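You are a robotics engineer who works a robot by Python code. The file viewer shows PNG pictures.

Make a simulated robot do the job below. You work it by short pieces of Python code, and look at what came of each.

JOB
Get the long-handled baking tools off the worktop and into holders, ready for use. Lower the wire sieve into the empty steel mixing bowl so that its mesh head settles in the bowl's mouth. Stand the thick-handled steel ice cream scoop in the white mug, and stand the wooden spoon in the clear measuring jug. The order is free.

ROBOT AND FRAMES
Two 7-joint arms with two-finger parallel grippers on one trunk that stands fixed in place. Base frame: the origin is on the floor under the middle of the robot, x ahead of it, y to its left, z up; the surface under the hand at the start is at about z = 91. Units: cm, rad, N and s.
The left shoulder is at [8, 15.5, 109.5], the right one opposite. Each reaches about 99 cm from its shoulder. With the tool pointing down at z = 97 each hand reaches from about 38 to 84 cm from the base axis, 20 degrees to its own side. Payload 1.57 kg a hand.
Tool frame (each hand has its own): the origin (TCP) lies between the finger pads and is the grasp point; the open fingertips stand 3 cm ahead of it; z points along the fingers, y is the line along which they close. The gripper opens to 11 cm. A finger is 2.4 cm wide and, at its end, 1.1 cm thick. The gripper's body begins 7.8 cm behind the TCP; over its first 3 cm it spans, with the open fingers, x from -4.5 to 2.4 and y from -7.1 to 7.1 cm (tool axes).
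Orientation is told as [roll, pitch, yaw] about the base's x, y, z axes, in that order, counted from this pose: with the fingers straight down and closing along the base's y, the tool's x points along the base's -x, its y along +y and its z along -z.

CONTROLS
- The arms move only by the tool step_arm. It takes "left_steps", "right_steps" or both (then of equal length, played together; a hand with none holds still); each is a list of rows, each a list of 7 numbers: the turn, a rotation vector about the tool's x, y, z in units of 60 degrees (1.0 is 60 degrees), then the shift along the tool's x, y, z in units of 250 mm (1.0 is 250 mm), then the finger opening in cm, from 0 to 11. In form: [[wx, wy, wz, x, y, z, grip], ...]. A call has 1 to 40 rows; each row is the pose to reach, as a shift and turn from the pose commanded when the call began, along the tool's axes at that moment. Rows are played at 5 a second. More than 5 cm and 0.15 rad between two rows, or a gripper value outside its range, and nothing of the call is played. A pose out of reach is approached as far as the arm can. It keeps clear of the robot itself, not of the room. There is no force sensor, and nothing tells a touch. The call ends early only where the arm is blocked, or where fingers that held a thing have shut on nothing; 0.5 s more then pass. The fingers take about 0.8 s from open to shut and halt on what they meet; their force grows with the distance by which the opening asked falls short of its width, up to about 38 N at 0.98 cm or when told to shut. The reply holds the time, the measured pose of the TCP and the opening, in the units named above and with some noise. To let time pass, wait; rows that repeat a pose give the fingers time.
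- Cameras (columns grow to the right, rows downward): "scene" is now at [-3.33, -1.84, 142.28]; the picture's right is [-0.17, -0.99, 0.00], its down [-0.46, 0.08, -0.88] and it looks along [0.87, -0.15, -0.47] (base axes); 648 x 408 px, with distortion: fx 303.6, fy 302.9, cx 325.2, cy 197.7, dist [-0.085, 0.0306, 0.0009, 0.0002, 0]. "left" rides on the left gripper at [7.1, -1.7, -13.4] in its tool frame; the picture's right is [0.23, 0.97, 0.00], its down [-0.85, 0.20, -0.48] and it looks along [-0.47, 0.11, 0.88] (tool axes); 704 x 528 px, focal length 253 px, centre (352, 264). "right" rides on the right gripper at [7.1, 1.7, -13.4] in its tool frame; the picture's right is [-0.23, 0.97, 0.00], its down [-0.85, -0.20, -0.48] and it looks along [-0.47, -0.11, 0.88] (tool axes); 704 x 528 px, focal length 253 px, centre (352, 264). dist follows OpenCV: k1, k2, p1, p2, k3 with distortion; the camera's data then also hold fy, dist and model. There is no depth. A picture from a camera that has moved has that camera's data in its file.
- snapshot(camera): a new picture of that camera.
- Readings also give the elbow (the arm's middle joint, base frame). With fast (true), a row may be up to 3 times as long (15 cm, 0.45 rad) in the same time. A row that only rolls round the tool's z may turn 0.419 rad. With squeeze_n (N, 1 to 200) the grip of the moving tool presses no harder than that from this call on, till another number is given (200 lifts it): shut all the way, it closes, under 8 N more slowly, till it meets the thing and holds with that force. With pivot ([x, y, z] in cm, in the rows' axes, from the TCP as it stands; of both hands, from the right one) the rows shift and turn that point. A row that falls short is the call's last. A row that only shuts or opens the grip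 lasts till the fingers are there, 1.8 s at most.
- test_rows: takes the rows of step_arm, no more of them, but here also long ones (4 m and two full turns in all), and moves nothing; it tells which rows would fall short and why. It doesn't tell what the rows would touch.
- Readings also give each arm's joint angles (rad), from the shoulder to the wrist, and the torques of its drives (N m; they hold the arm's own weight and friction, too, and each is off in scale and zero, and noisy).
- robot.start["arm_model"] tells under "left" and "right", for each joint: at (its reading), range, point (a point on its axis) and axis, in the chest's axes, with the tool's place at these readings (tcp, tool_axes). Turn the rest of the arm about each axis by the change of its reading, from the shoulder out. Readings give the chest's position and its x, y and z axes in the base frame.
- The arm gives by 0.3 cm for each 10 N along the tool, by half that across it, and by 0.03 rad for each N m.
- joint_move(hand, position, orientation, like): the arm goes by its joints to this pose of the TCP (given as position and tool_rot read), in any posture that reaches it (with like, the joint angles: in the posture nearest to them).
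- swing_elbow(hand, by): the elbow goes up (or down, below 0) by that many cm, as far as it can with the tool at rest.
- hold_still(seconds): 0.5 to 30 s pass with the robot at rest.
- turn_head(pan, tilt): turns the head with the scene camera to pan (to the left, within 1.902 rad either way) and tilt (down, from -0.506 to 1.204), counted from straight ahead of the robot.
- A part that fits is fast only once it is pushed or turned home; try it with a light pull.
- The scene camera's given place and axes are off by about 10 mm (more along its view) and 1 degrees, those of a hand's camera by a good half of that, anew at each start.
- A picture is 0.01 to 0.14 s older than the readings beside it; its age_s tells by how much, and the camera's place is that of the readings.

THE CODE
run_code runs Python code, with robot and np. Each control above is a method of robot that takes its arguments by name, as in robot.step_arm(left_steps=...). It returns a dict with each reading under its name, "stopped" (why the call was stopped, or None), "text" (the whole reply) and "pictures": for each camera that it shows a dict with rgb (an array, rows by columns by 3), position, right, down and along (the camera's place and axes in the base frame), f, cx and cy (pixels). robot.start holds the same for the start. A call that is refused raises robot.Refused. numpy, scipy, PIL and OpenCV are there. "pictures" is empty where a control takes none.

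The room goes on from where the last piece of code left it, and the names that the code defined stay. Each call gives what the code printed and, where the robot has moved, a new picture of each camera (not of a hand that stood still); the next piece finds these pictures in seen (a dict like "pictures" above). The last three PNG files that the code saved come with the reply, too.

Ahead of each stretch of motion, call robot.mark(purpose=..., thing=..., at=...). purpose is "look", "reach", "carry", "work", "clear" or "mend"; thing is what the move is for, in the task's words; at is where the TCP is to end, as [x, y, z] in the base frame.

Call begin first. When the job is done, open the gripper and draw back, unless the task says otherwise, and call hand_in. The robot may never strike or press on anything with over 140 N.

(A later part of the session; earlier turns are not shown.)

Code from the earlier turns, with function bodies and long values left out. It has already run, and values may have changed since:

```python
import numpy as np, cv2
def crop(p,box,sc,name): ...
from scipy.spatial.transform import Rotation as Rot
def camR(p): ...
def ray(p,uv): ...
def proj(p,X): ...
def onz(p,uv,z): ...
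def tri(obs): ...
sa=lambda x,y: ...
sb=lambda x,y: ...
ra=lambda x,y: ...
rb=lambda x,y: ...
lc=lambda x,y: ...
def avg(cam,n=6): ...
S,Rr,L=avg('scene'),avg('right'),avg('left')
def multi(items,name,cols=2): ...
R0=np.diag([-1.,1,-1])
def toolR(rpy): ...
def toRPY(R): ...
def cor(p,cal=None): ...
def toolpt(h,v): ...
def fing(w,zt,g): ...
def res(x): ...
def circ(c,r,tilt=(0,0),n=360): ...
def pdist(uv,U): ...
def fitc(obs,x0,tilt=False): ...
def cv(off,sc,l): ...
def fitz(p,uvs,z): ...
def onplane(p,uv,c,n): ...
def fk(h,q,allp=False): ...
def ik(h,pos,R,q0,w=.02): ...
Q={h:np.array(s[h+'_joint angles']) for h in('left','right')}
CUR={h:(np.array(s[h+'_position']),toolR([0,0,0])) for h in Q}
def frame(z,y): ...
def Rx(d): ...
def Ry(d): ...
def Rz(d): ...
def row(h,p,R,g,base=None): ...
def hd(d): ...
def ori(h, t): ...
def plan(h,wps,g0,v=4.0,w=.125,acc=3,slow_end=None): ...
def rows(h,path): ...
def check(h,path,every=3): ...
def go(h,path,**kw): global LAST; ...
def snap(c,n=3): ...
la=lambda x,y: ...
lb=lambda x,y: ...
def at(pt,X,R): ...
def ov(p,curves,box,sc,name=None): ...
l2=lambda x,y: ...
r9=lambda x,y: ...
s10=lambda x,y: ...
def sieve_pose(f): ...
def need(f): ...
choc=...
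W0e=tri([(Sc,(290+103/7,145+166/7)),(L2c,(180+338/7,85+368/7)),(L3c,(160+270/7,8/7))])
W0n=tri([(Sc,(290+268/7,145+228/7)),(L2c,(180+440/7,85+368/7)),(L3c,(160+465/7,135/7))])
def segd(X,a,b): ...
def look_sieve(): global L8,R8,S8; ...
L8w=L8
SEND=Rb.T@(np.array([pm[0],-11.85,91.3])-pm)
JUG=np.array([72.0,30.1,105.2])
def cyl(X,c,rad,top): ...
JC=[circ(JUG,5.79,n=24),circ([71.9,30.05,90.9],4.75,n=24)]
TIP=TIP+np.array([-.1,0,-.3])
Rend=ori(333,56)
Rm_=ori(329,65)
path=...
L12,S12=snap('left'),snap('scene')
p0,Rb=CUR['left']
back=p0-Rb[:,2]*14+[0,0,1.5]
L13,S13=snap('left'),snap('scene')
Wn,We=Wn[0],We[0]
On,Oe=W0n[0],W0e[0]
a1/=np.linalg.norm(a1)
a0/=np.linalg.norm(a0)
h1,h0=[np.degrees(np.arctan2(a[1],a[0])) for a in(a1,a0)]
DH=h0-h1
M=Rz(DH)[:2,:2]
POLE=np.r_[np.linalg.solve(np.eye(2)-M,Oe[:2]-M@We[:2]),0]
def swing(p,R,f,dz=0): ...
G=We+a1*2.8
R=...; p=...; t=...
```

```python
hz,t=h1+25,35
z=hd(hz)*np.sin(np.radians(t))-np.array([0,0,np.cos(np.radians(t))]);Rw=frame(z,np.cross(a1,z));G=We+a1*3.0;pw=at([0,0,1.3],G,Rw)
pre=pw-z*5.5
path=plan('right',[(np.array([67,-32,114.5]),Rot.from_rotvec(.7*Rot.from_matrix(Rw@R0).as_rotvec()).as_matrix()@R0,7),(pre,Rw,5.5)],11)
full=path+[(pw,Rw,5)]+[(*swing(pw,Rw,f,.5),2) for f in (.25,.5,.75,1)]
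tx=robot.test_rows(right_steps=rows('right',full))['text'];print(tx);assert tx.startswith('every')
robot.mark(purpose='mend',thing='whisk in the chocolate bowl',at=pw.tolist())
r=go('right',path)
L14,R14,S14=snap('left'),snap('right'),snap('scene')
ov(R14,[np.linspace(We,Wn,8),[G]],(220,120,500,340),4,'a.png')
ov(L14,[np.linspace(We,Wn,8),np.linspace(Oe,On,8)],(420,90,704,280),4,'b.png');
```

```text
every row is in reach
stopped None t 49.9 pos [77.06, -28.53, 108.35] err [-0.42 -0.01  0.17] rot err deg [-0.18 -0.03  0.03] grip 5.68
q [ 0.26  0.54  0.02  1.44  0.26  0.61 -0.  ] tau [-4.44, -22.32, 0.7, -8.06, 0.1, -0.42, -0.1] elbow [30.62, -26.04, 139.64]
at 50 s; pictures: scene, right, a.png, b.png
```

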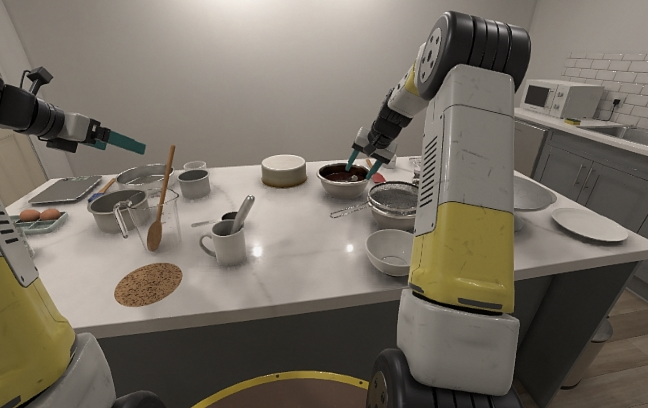

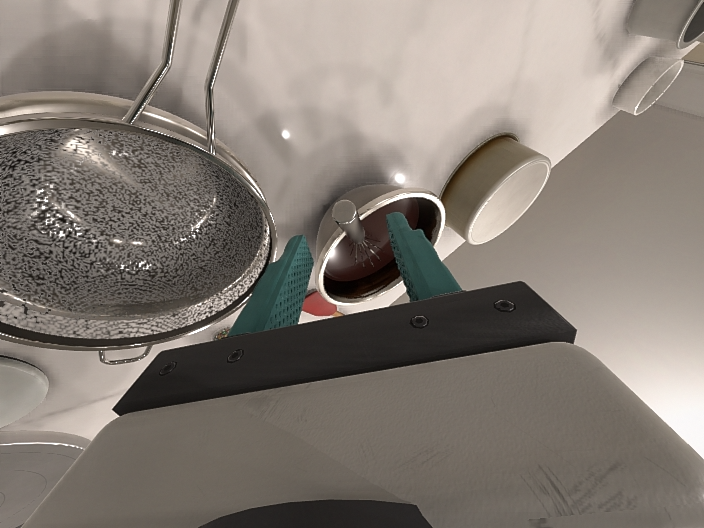

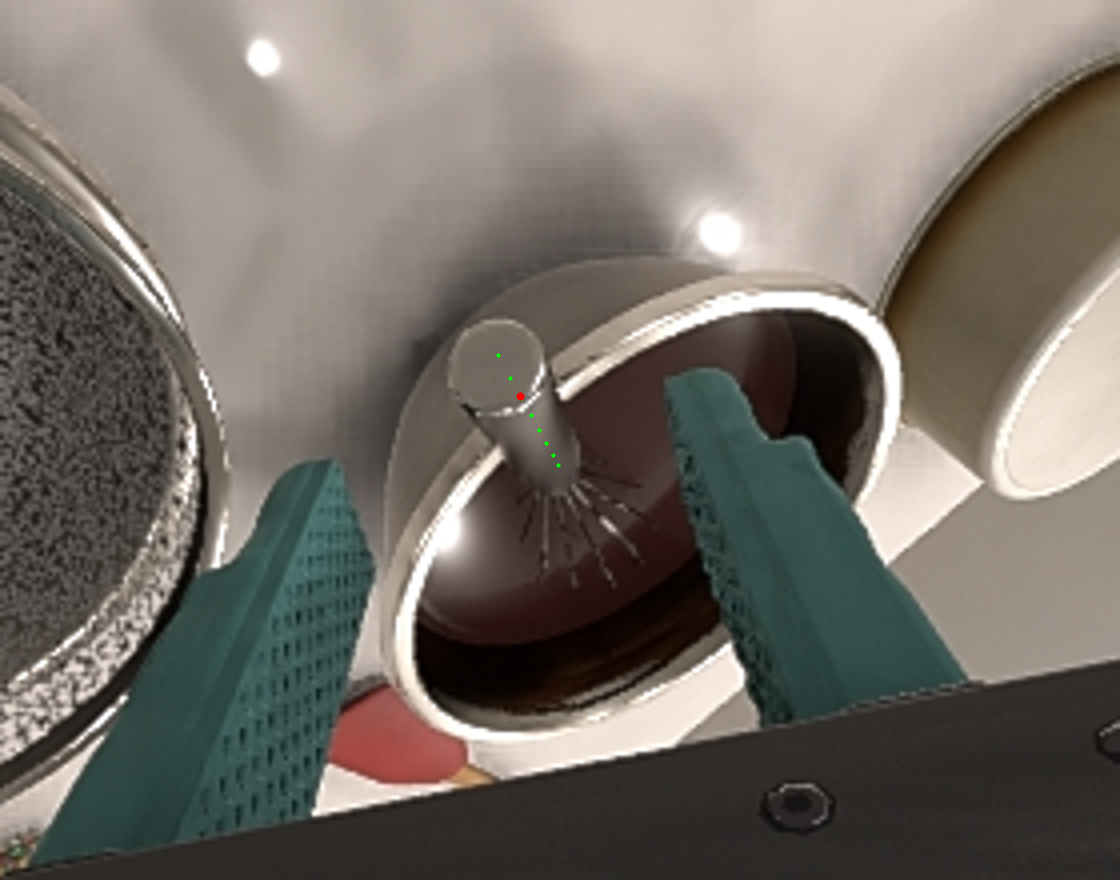

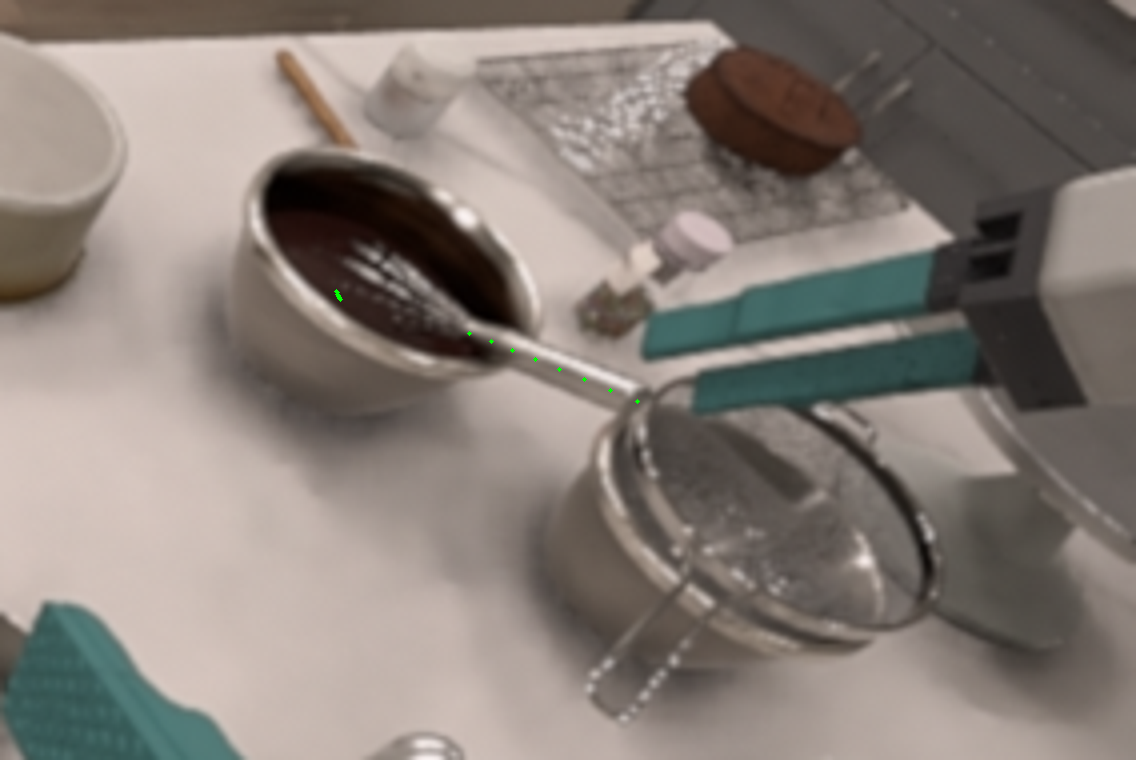

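```python
OFF=np.array([.35,-.05,-.05])
r=go('right',plan('right',[(pw+OFF,Rw,4.8,.55)],5.5)+[(pw+OFF,Rw,0)],squeeze_n=20)
L15,R15,S15=snap('left'),snap('right'),snap('scene')
ov(R15,[np.linspace(We,Wn,8),[G]],(220,120,500,340),4,'a.png')
ov(L15,[np.linspace(We,Wn,8),np.linspace(Oe,On,8)],(420,90,704,280),4,'b.png');
wps=[(swing(pw,Rw,f,dz)[0]+OFF,swing(pw,Rw,f)[1],0,.7) for f,dz in((.06,.5),(.3,.6),(.6,.6),(.92,.5),(1,.05))]
path=plan('right',wps,0);check('right',path,2)
```

```text
stopped None t 53.2 pos [80.45, -27.61, 103.82] err [-0.41  0.07  0.2 ] rot err deg [0.09 0.21 0.14] grip 1.78
q [0.25 0.67 0.03 1.35 0.26 0.57 0.  ] tau [-4.2, -24.34, 0.68, -7.63, 0.17, -0.41, -0.14] elbow [34.61, -26.31, 136.52]
14 every row is in reach
0 [ 80.9  -27.33 103.86] q [0.22 0.68 0.   1.34 0.25 0.57 0.05] e0.0 elb [ 35. -26. 136.] wr [ 67. -31. 124.]
2 [ 81.38 -25.08 104.2 ] q [ 0.06  0.67 -0.13  1.37  0.22  0.5   0.27] e0.0 elb [ 35. -22. 137.] wr [ 68. -27. 124.]
4 [ 82.29 -22.57 104.22] q [-0.13  0.7  -0.32  1.37  0.18  0.48  0.54] e0.0 elb [ 36. -18. 137.] wr [ 68. -22. 124.]
6 [ 83.64 -20.21 104.22] q [-0.3   0.78 -0.5   1.3   0.16  0.51  0.81] e0.0 elb [ 37. -13. 136.] wr [ 70. -17. 124.]
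8 [ 85.32 -18.15 104.22] q [-0.4   0.89 -0.65  1.18  0.16  0.61  1.06] e0.0 elb [ 39.  -9. 133.] wr [ 72. -13. 124.]
10 [ 87.36 -16.36 104.18] q [-0.44  1.02 -0.75  0.97  0.16  0.77  1.3 ] e0.0 elb [ 41.  -6. 129.] wr [ 75.  -9. 124.]
12 [ 89.26 -15.09 103.83] q [-0.4   1.16 -0.8   0.7   0.16  0.97  1.49] e0.0 elb [ 43.  -6. 124.] wr [ 78.  -6. 124.]
13 [ 89.58 -14.92 103.67] q [-0.38  1.19 -0.81  0.64  0.16  1.01  1.52] e0.0 elb [ 44.  -6. 123.] wr [ 79.  -6. 124.]
at 53 s; pictures: scene, right, a.png, b.png
```

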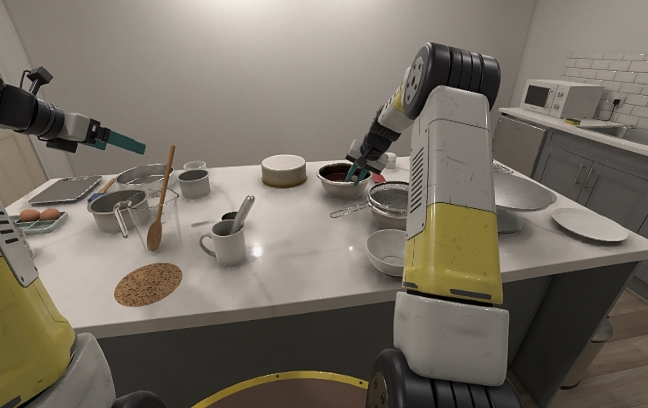

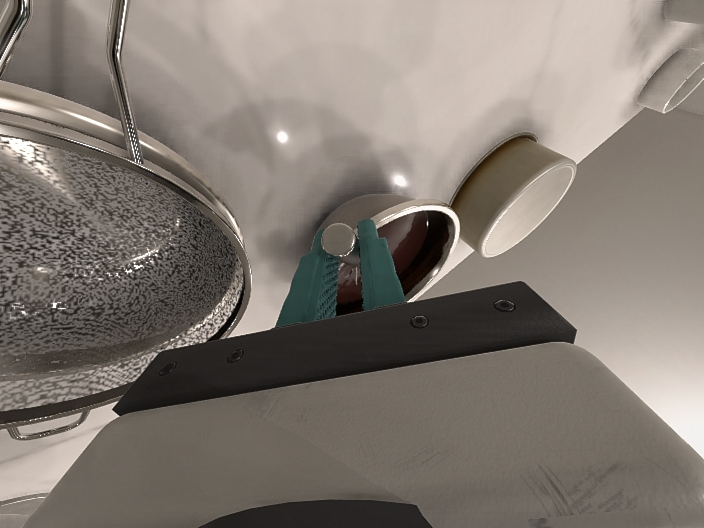

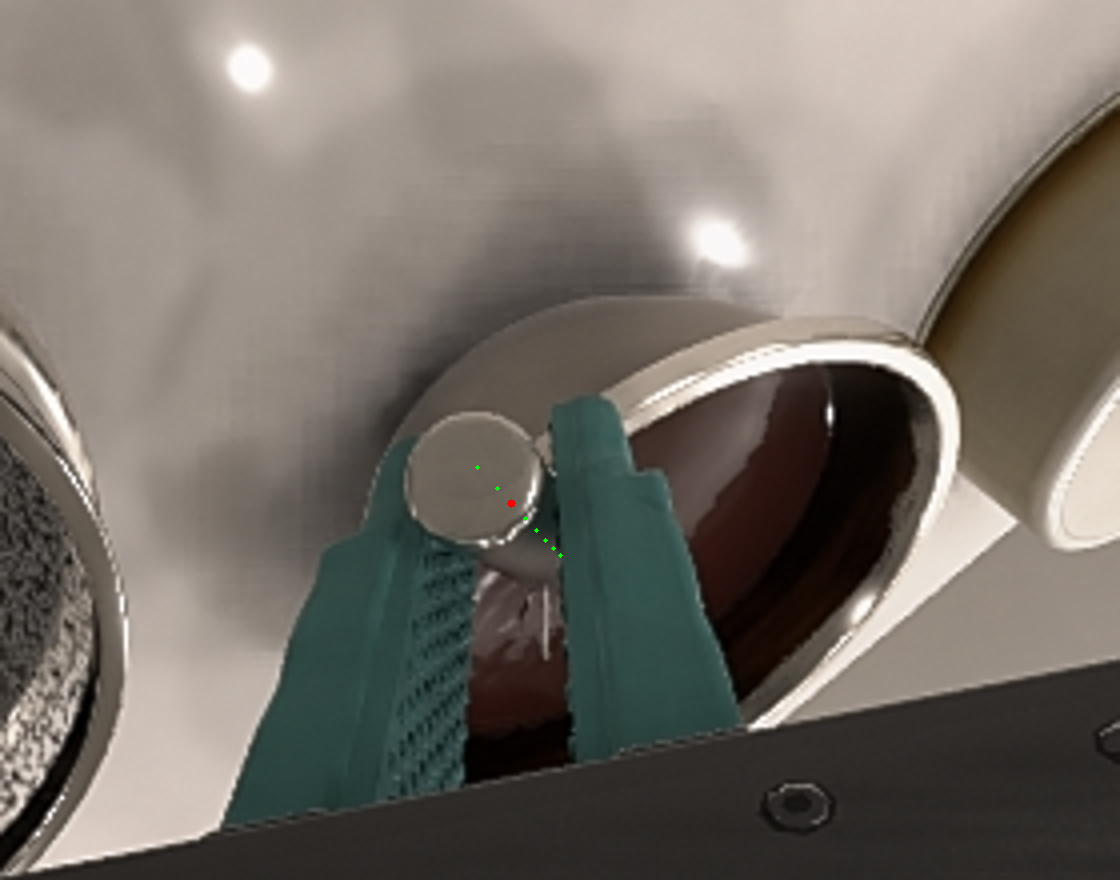

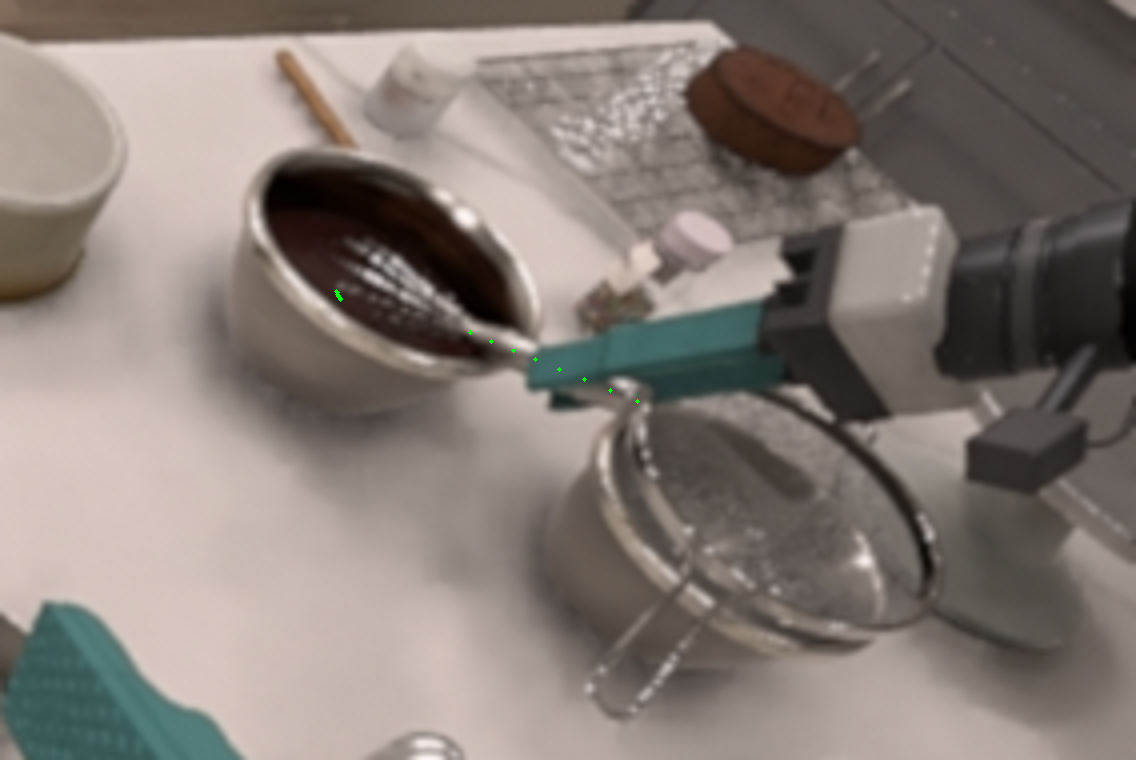

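```python
robot.mark(purpose='mend',thing='whisk in the chocolate bowl',at=path[-1][0].tolist())
r=go('right',path)
L16,R16,S16=snap('left'),snap('right'),snap('scene')
ov(R16,[np.linspace(Oe,On,8),circ(choc[0][:3],choc[0][3],n=24)],(220,120,500,340),4,'a.png')
ov(L16,[np.linspace(Oe,On,8),circ(choc[0][:3],choc[0][3],n=24)],(420,60,704,280),4,'b.png');
multi([(S,(290,145,390,210),7),(S16,(290,145,390,210),7)],'c.png',1)
```

```text
stopped None t 57.1 pos [89.27, -15.04, 103.84] err [-0.31 -0.12  0.17] rot err deg [-0.06 -0.08 -0.01] grip 1.78
q [-0.41  1.15 -0.81  0.71  0.16  0.97  1.51] tau [-5.84, -28.05, -4.34, -6.97, -0.66, -0.7, -0.14] elbow [43.2, -5.95, 124.82]
at 57 s; pictures: scene, right, a.png, b.png, c.png
```

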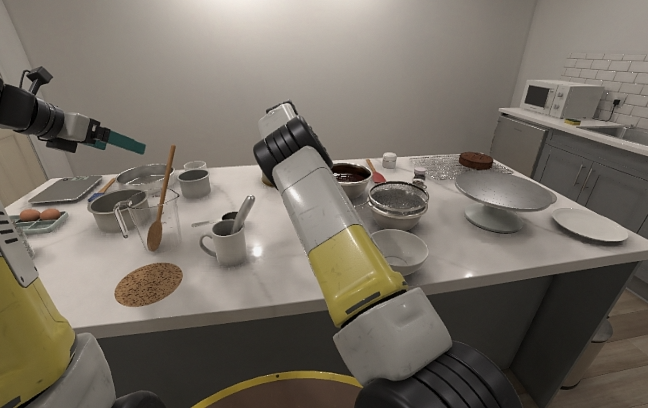

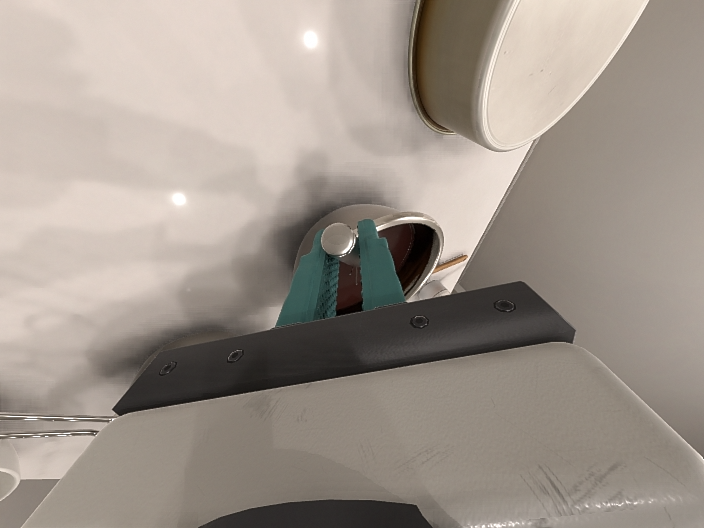

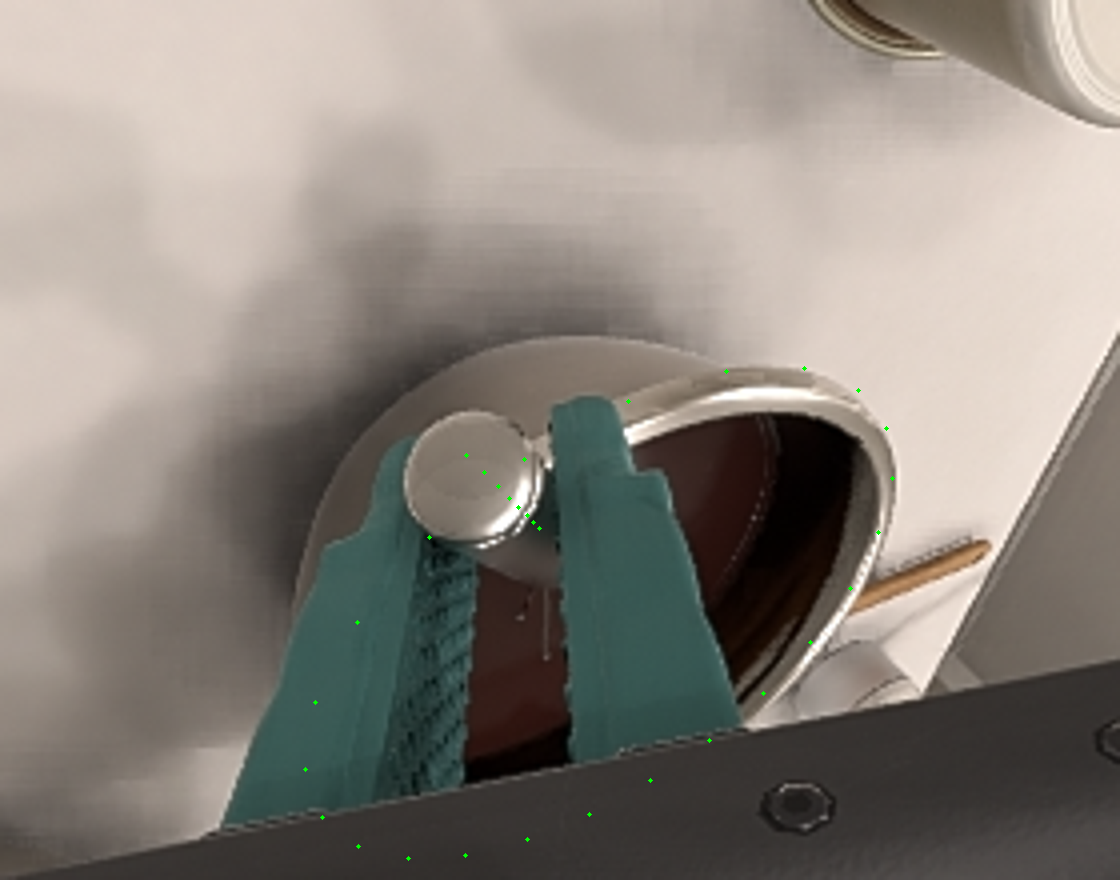

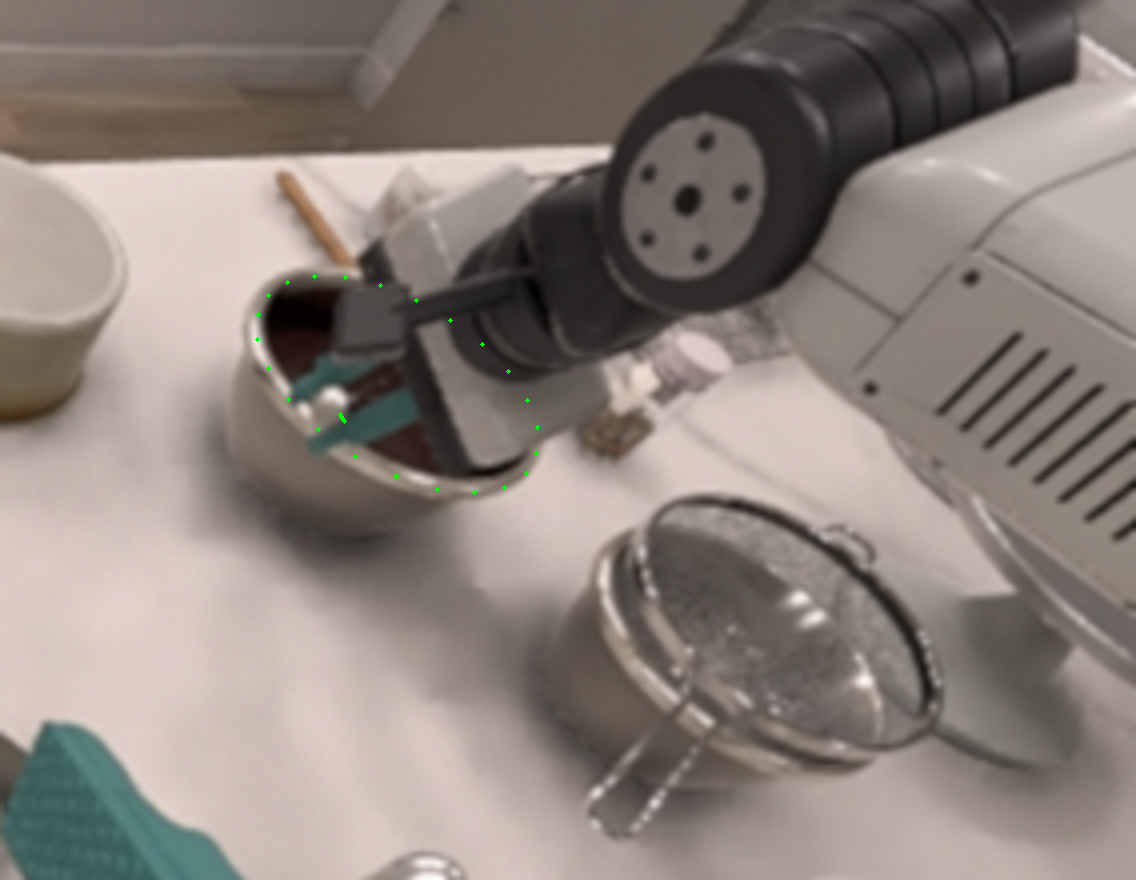

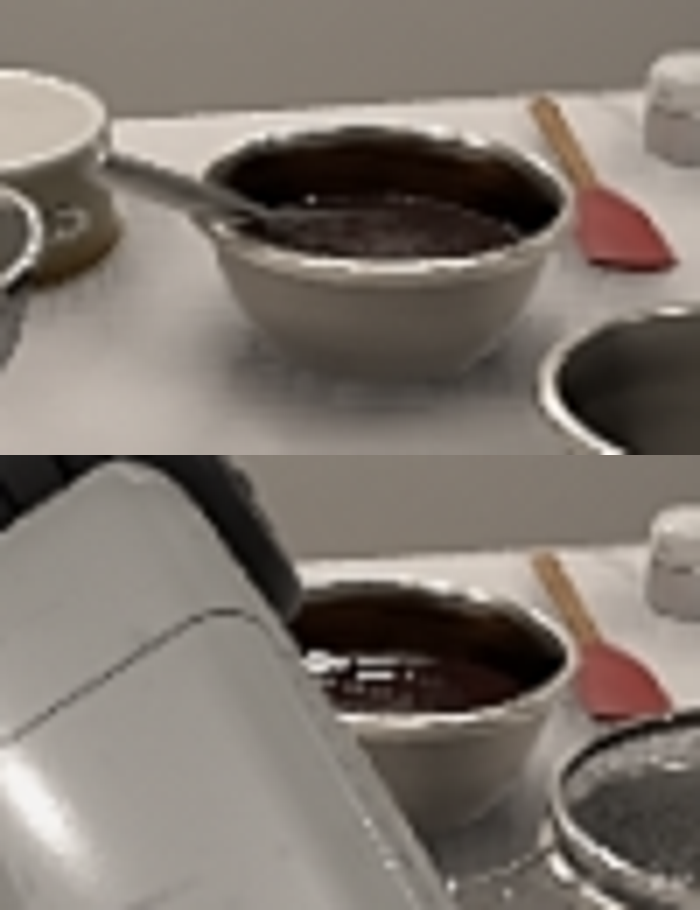

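```python
p0,Rb=CUR['right'];park=np.array([66,-24,121.])
Rp=Rot.from_rotvec(.4*Rot.from_matrix(Rb@R0).as_rotvec()).as_matrix()@R0
path=[(p0,Rb,5)]+plan('right',[(p0-Rb[:,2]*7,Rb,6,.6),(park,Rp,11)],5)
tx=robot.test_rows(right_steps=rows('right',path))['text'];print(tx);assert tx.startswith('every')
robot.mark(purpose='clear',thing='whisk in the chocolate bowl',at=park.tolist())
r=go('right',path,squeeze_n=200)
L17,R17,S17=snap('left'),snap('right'),snap('scene',6)
multi([(S,(0,135,480,320),2.8),(S17,(0,135,480,320),2.8)],'a.png',1)
multi([(S,(290,145,440,235),7),(S17,(290,145,440,235),7)],'b.png',1)
ov(L17,[np.linspace(Oe,On,8)],(250,80,704,340),3,'c.png');
```

```text
every row is in reach
stopped None t 61.2 pos [65.77, -24.06, 120.99] err [-0.23 -0.06 -0.01] rot err deg [ 0.14 -0.02 -0.15] grip 11.0
q [-0.4   0.37 -0.61  1.35  0.03  1.19  0.38] tau [-4.35, -16.04, -2.06, -8.14, -0.26, -0.38, -0.1] elbow [24.51, -16.58, 145.15]
at 61 s; pictures: scene, right, a.png, b.png, c.png
```

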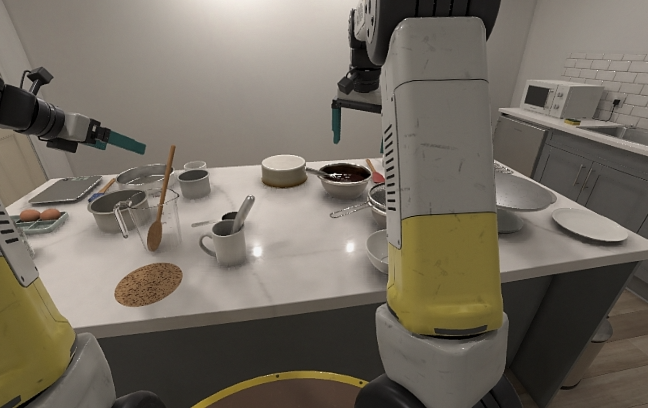

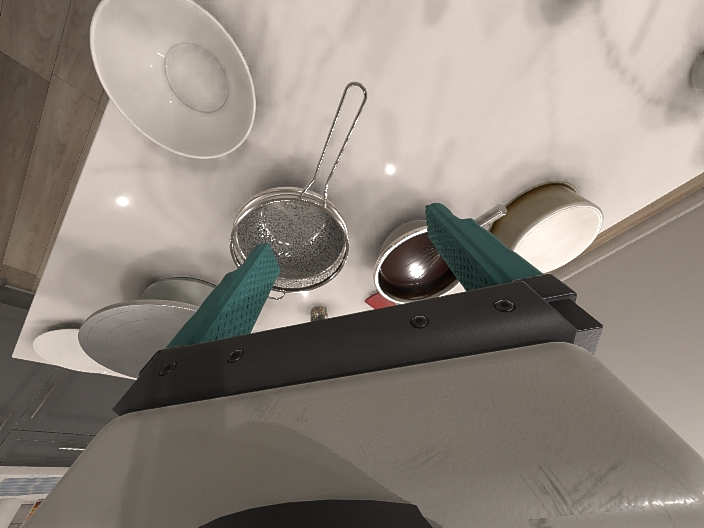

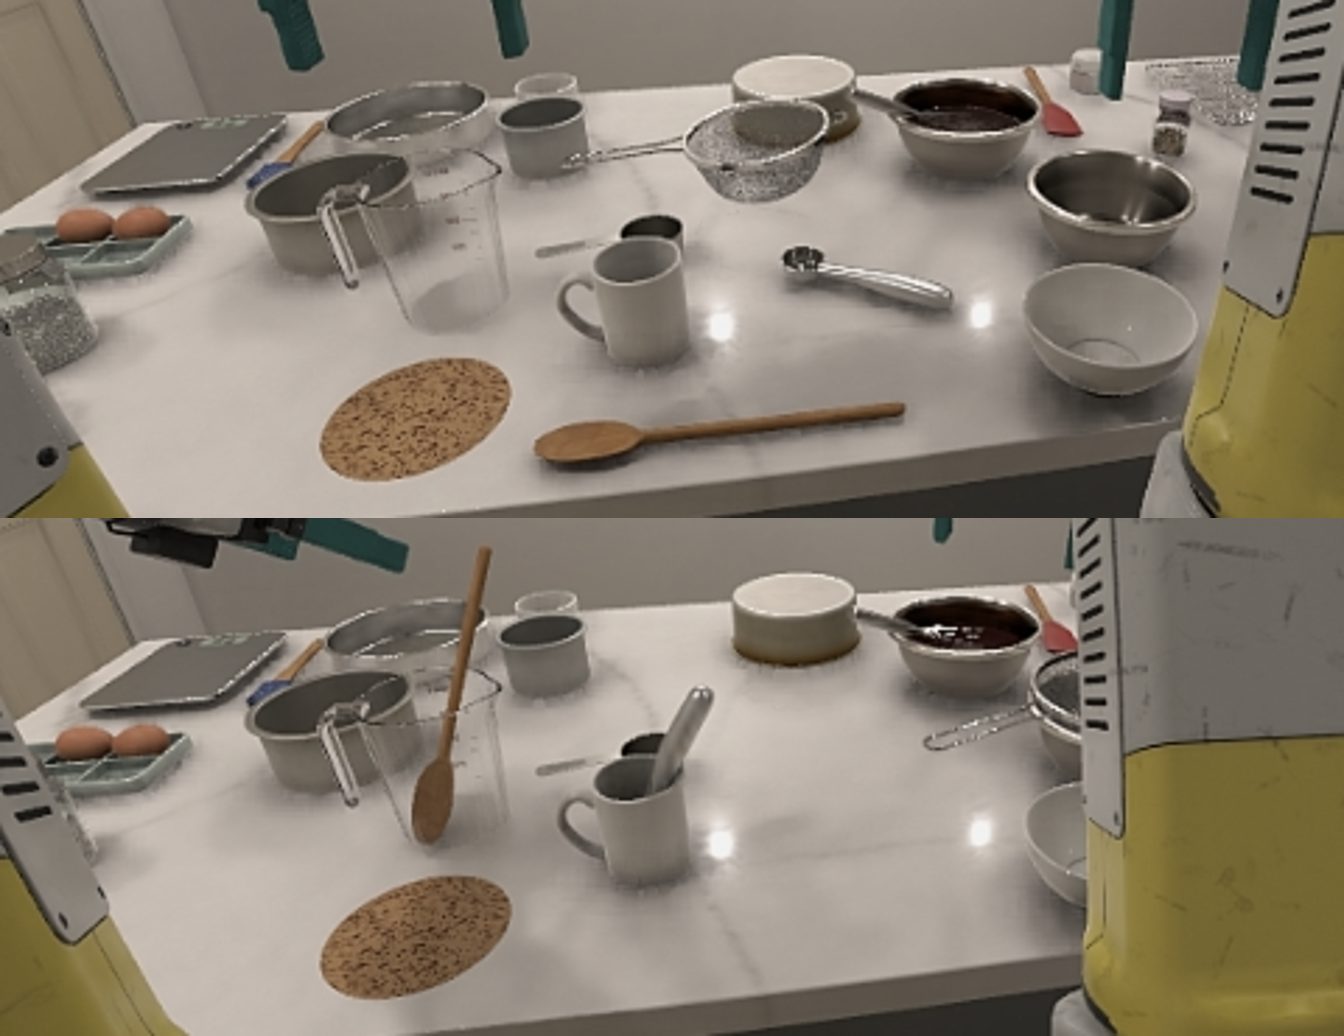

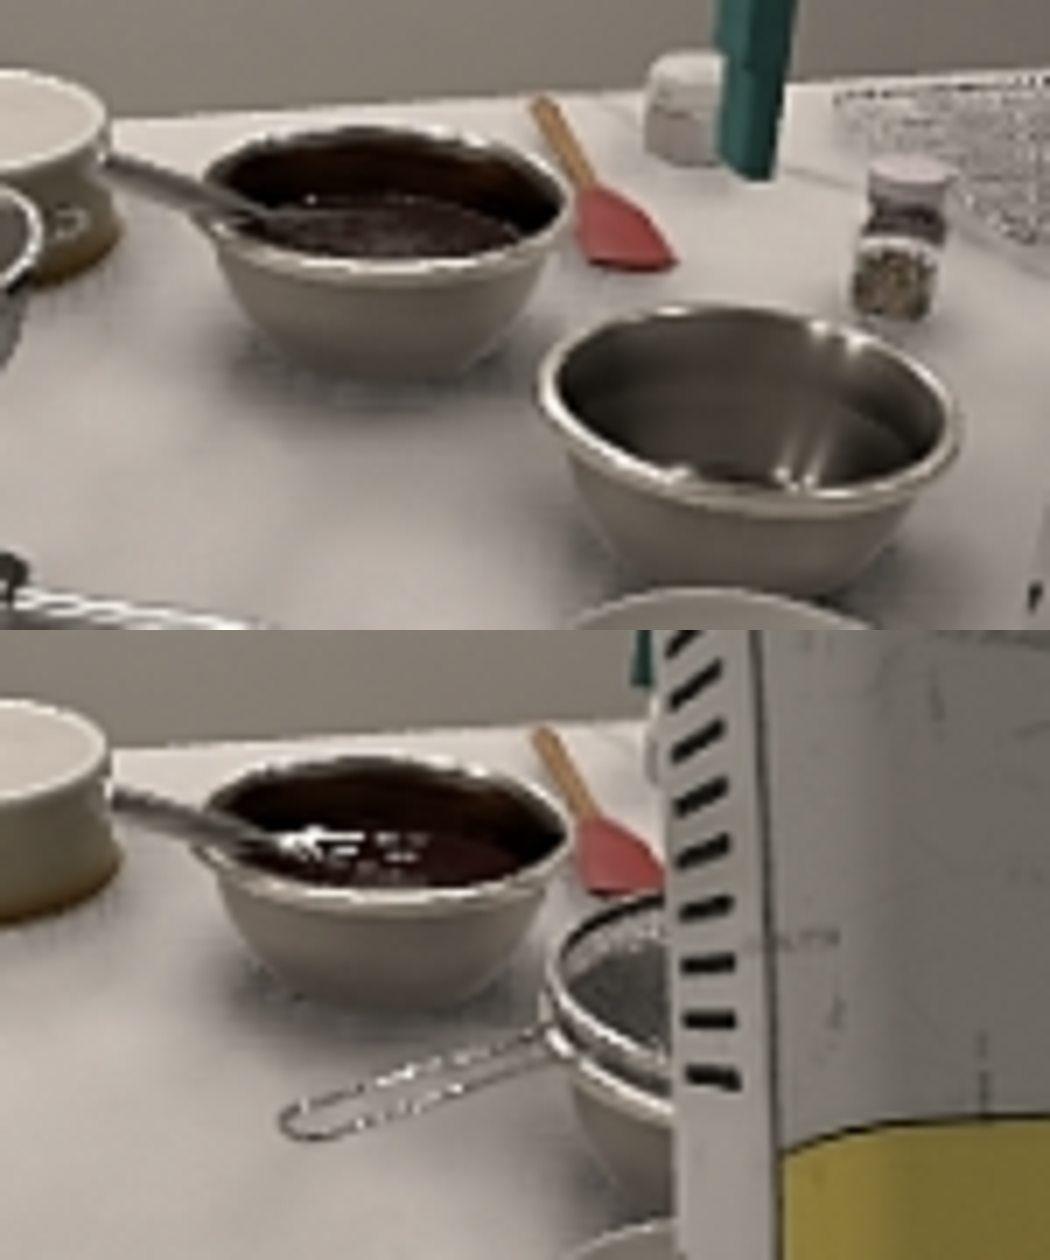

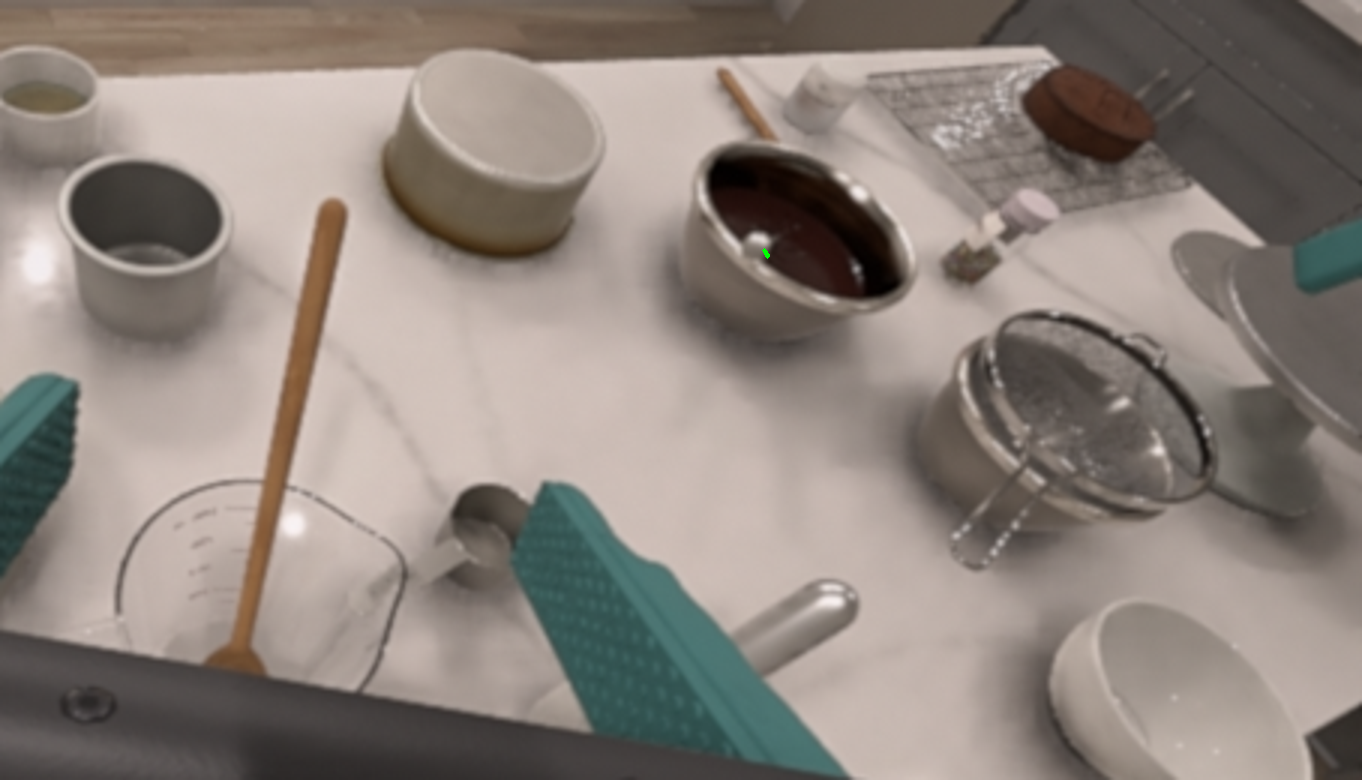

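Request:
hand_in()

```text
Handed in.
```

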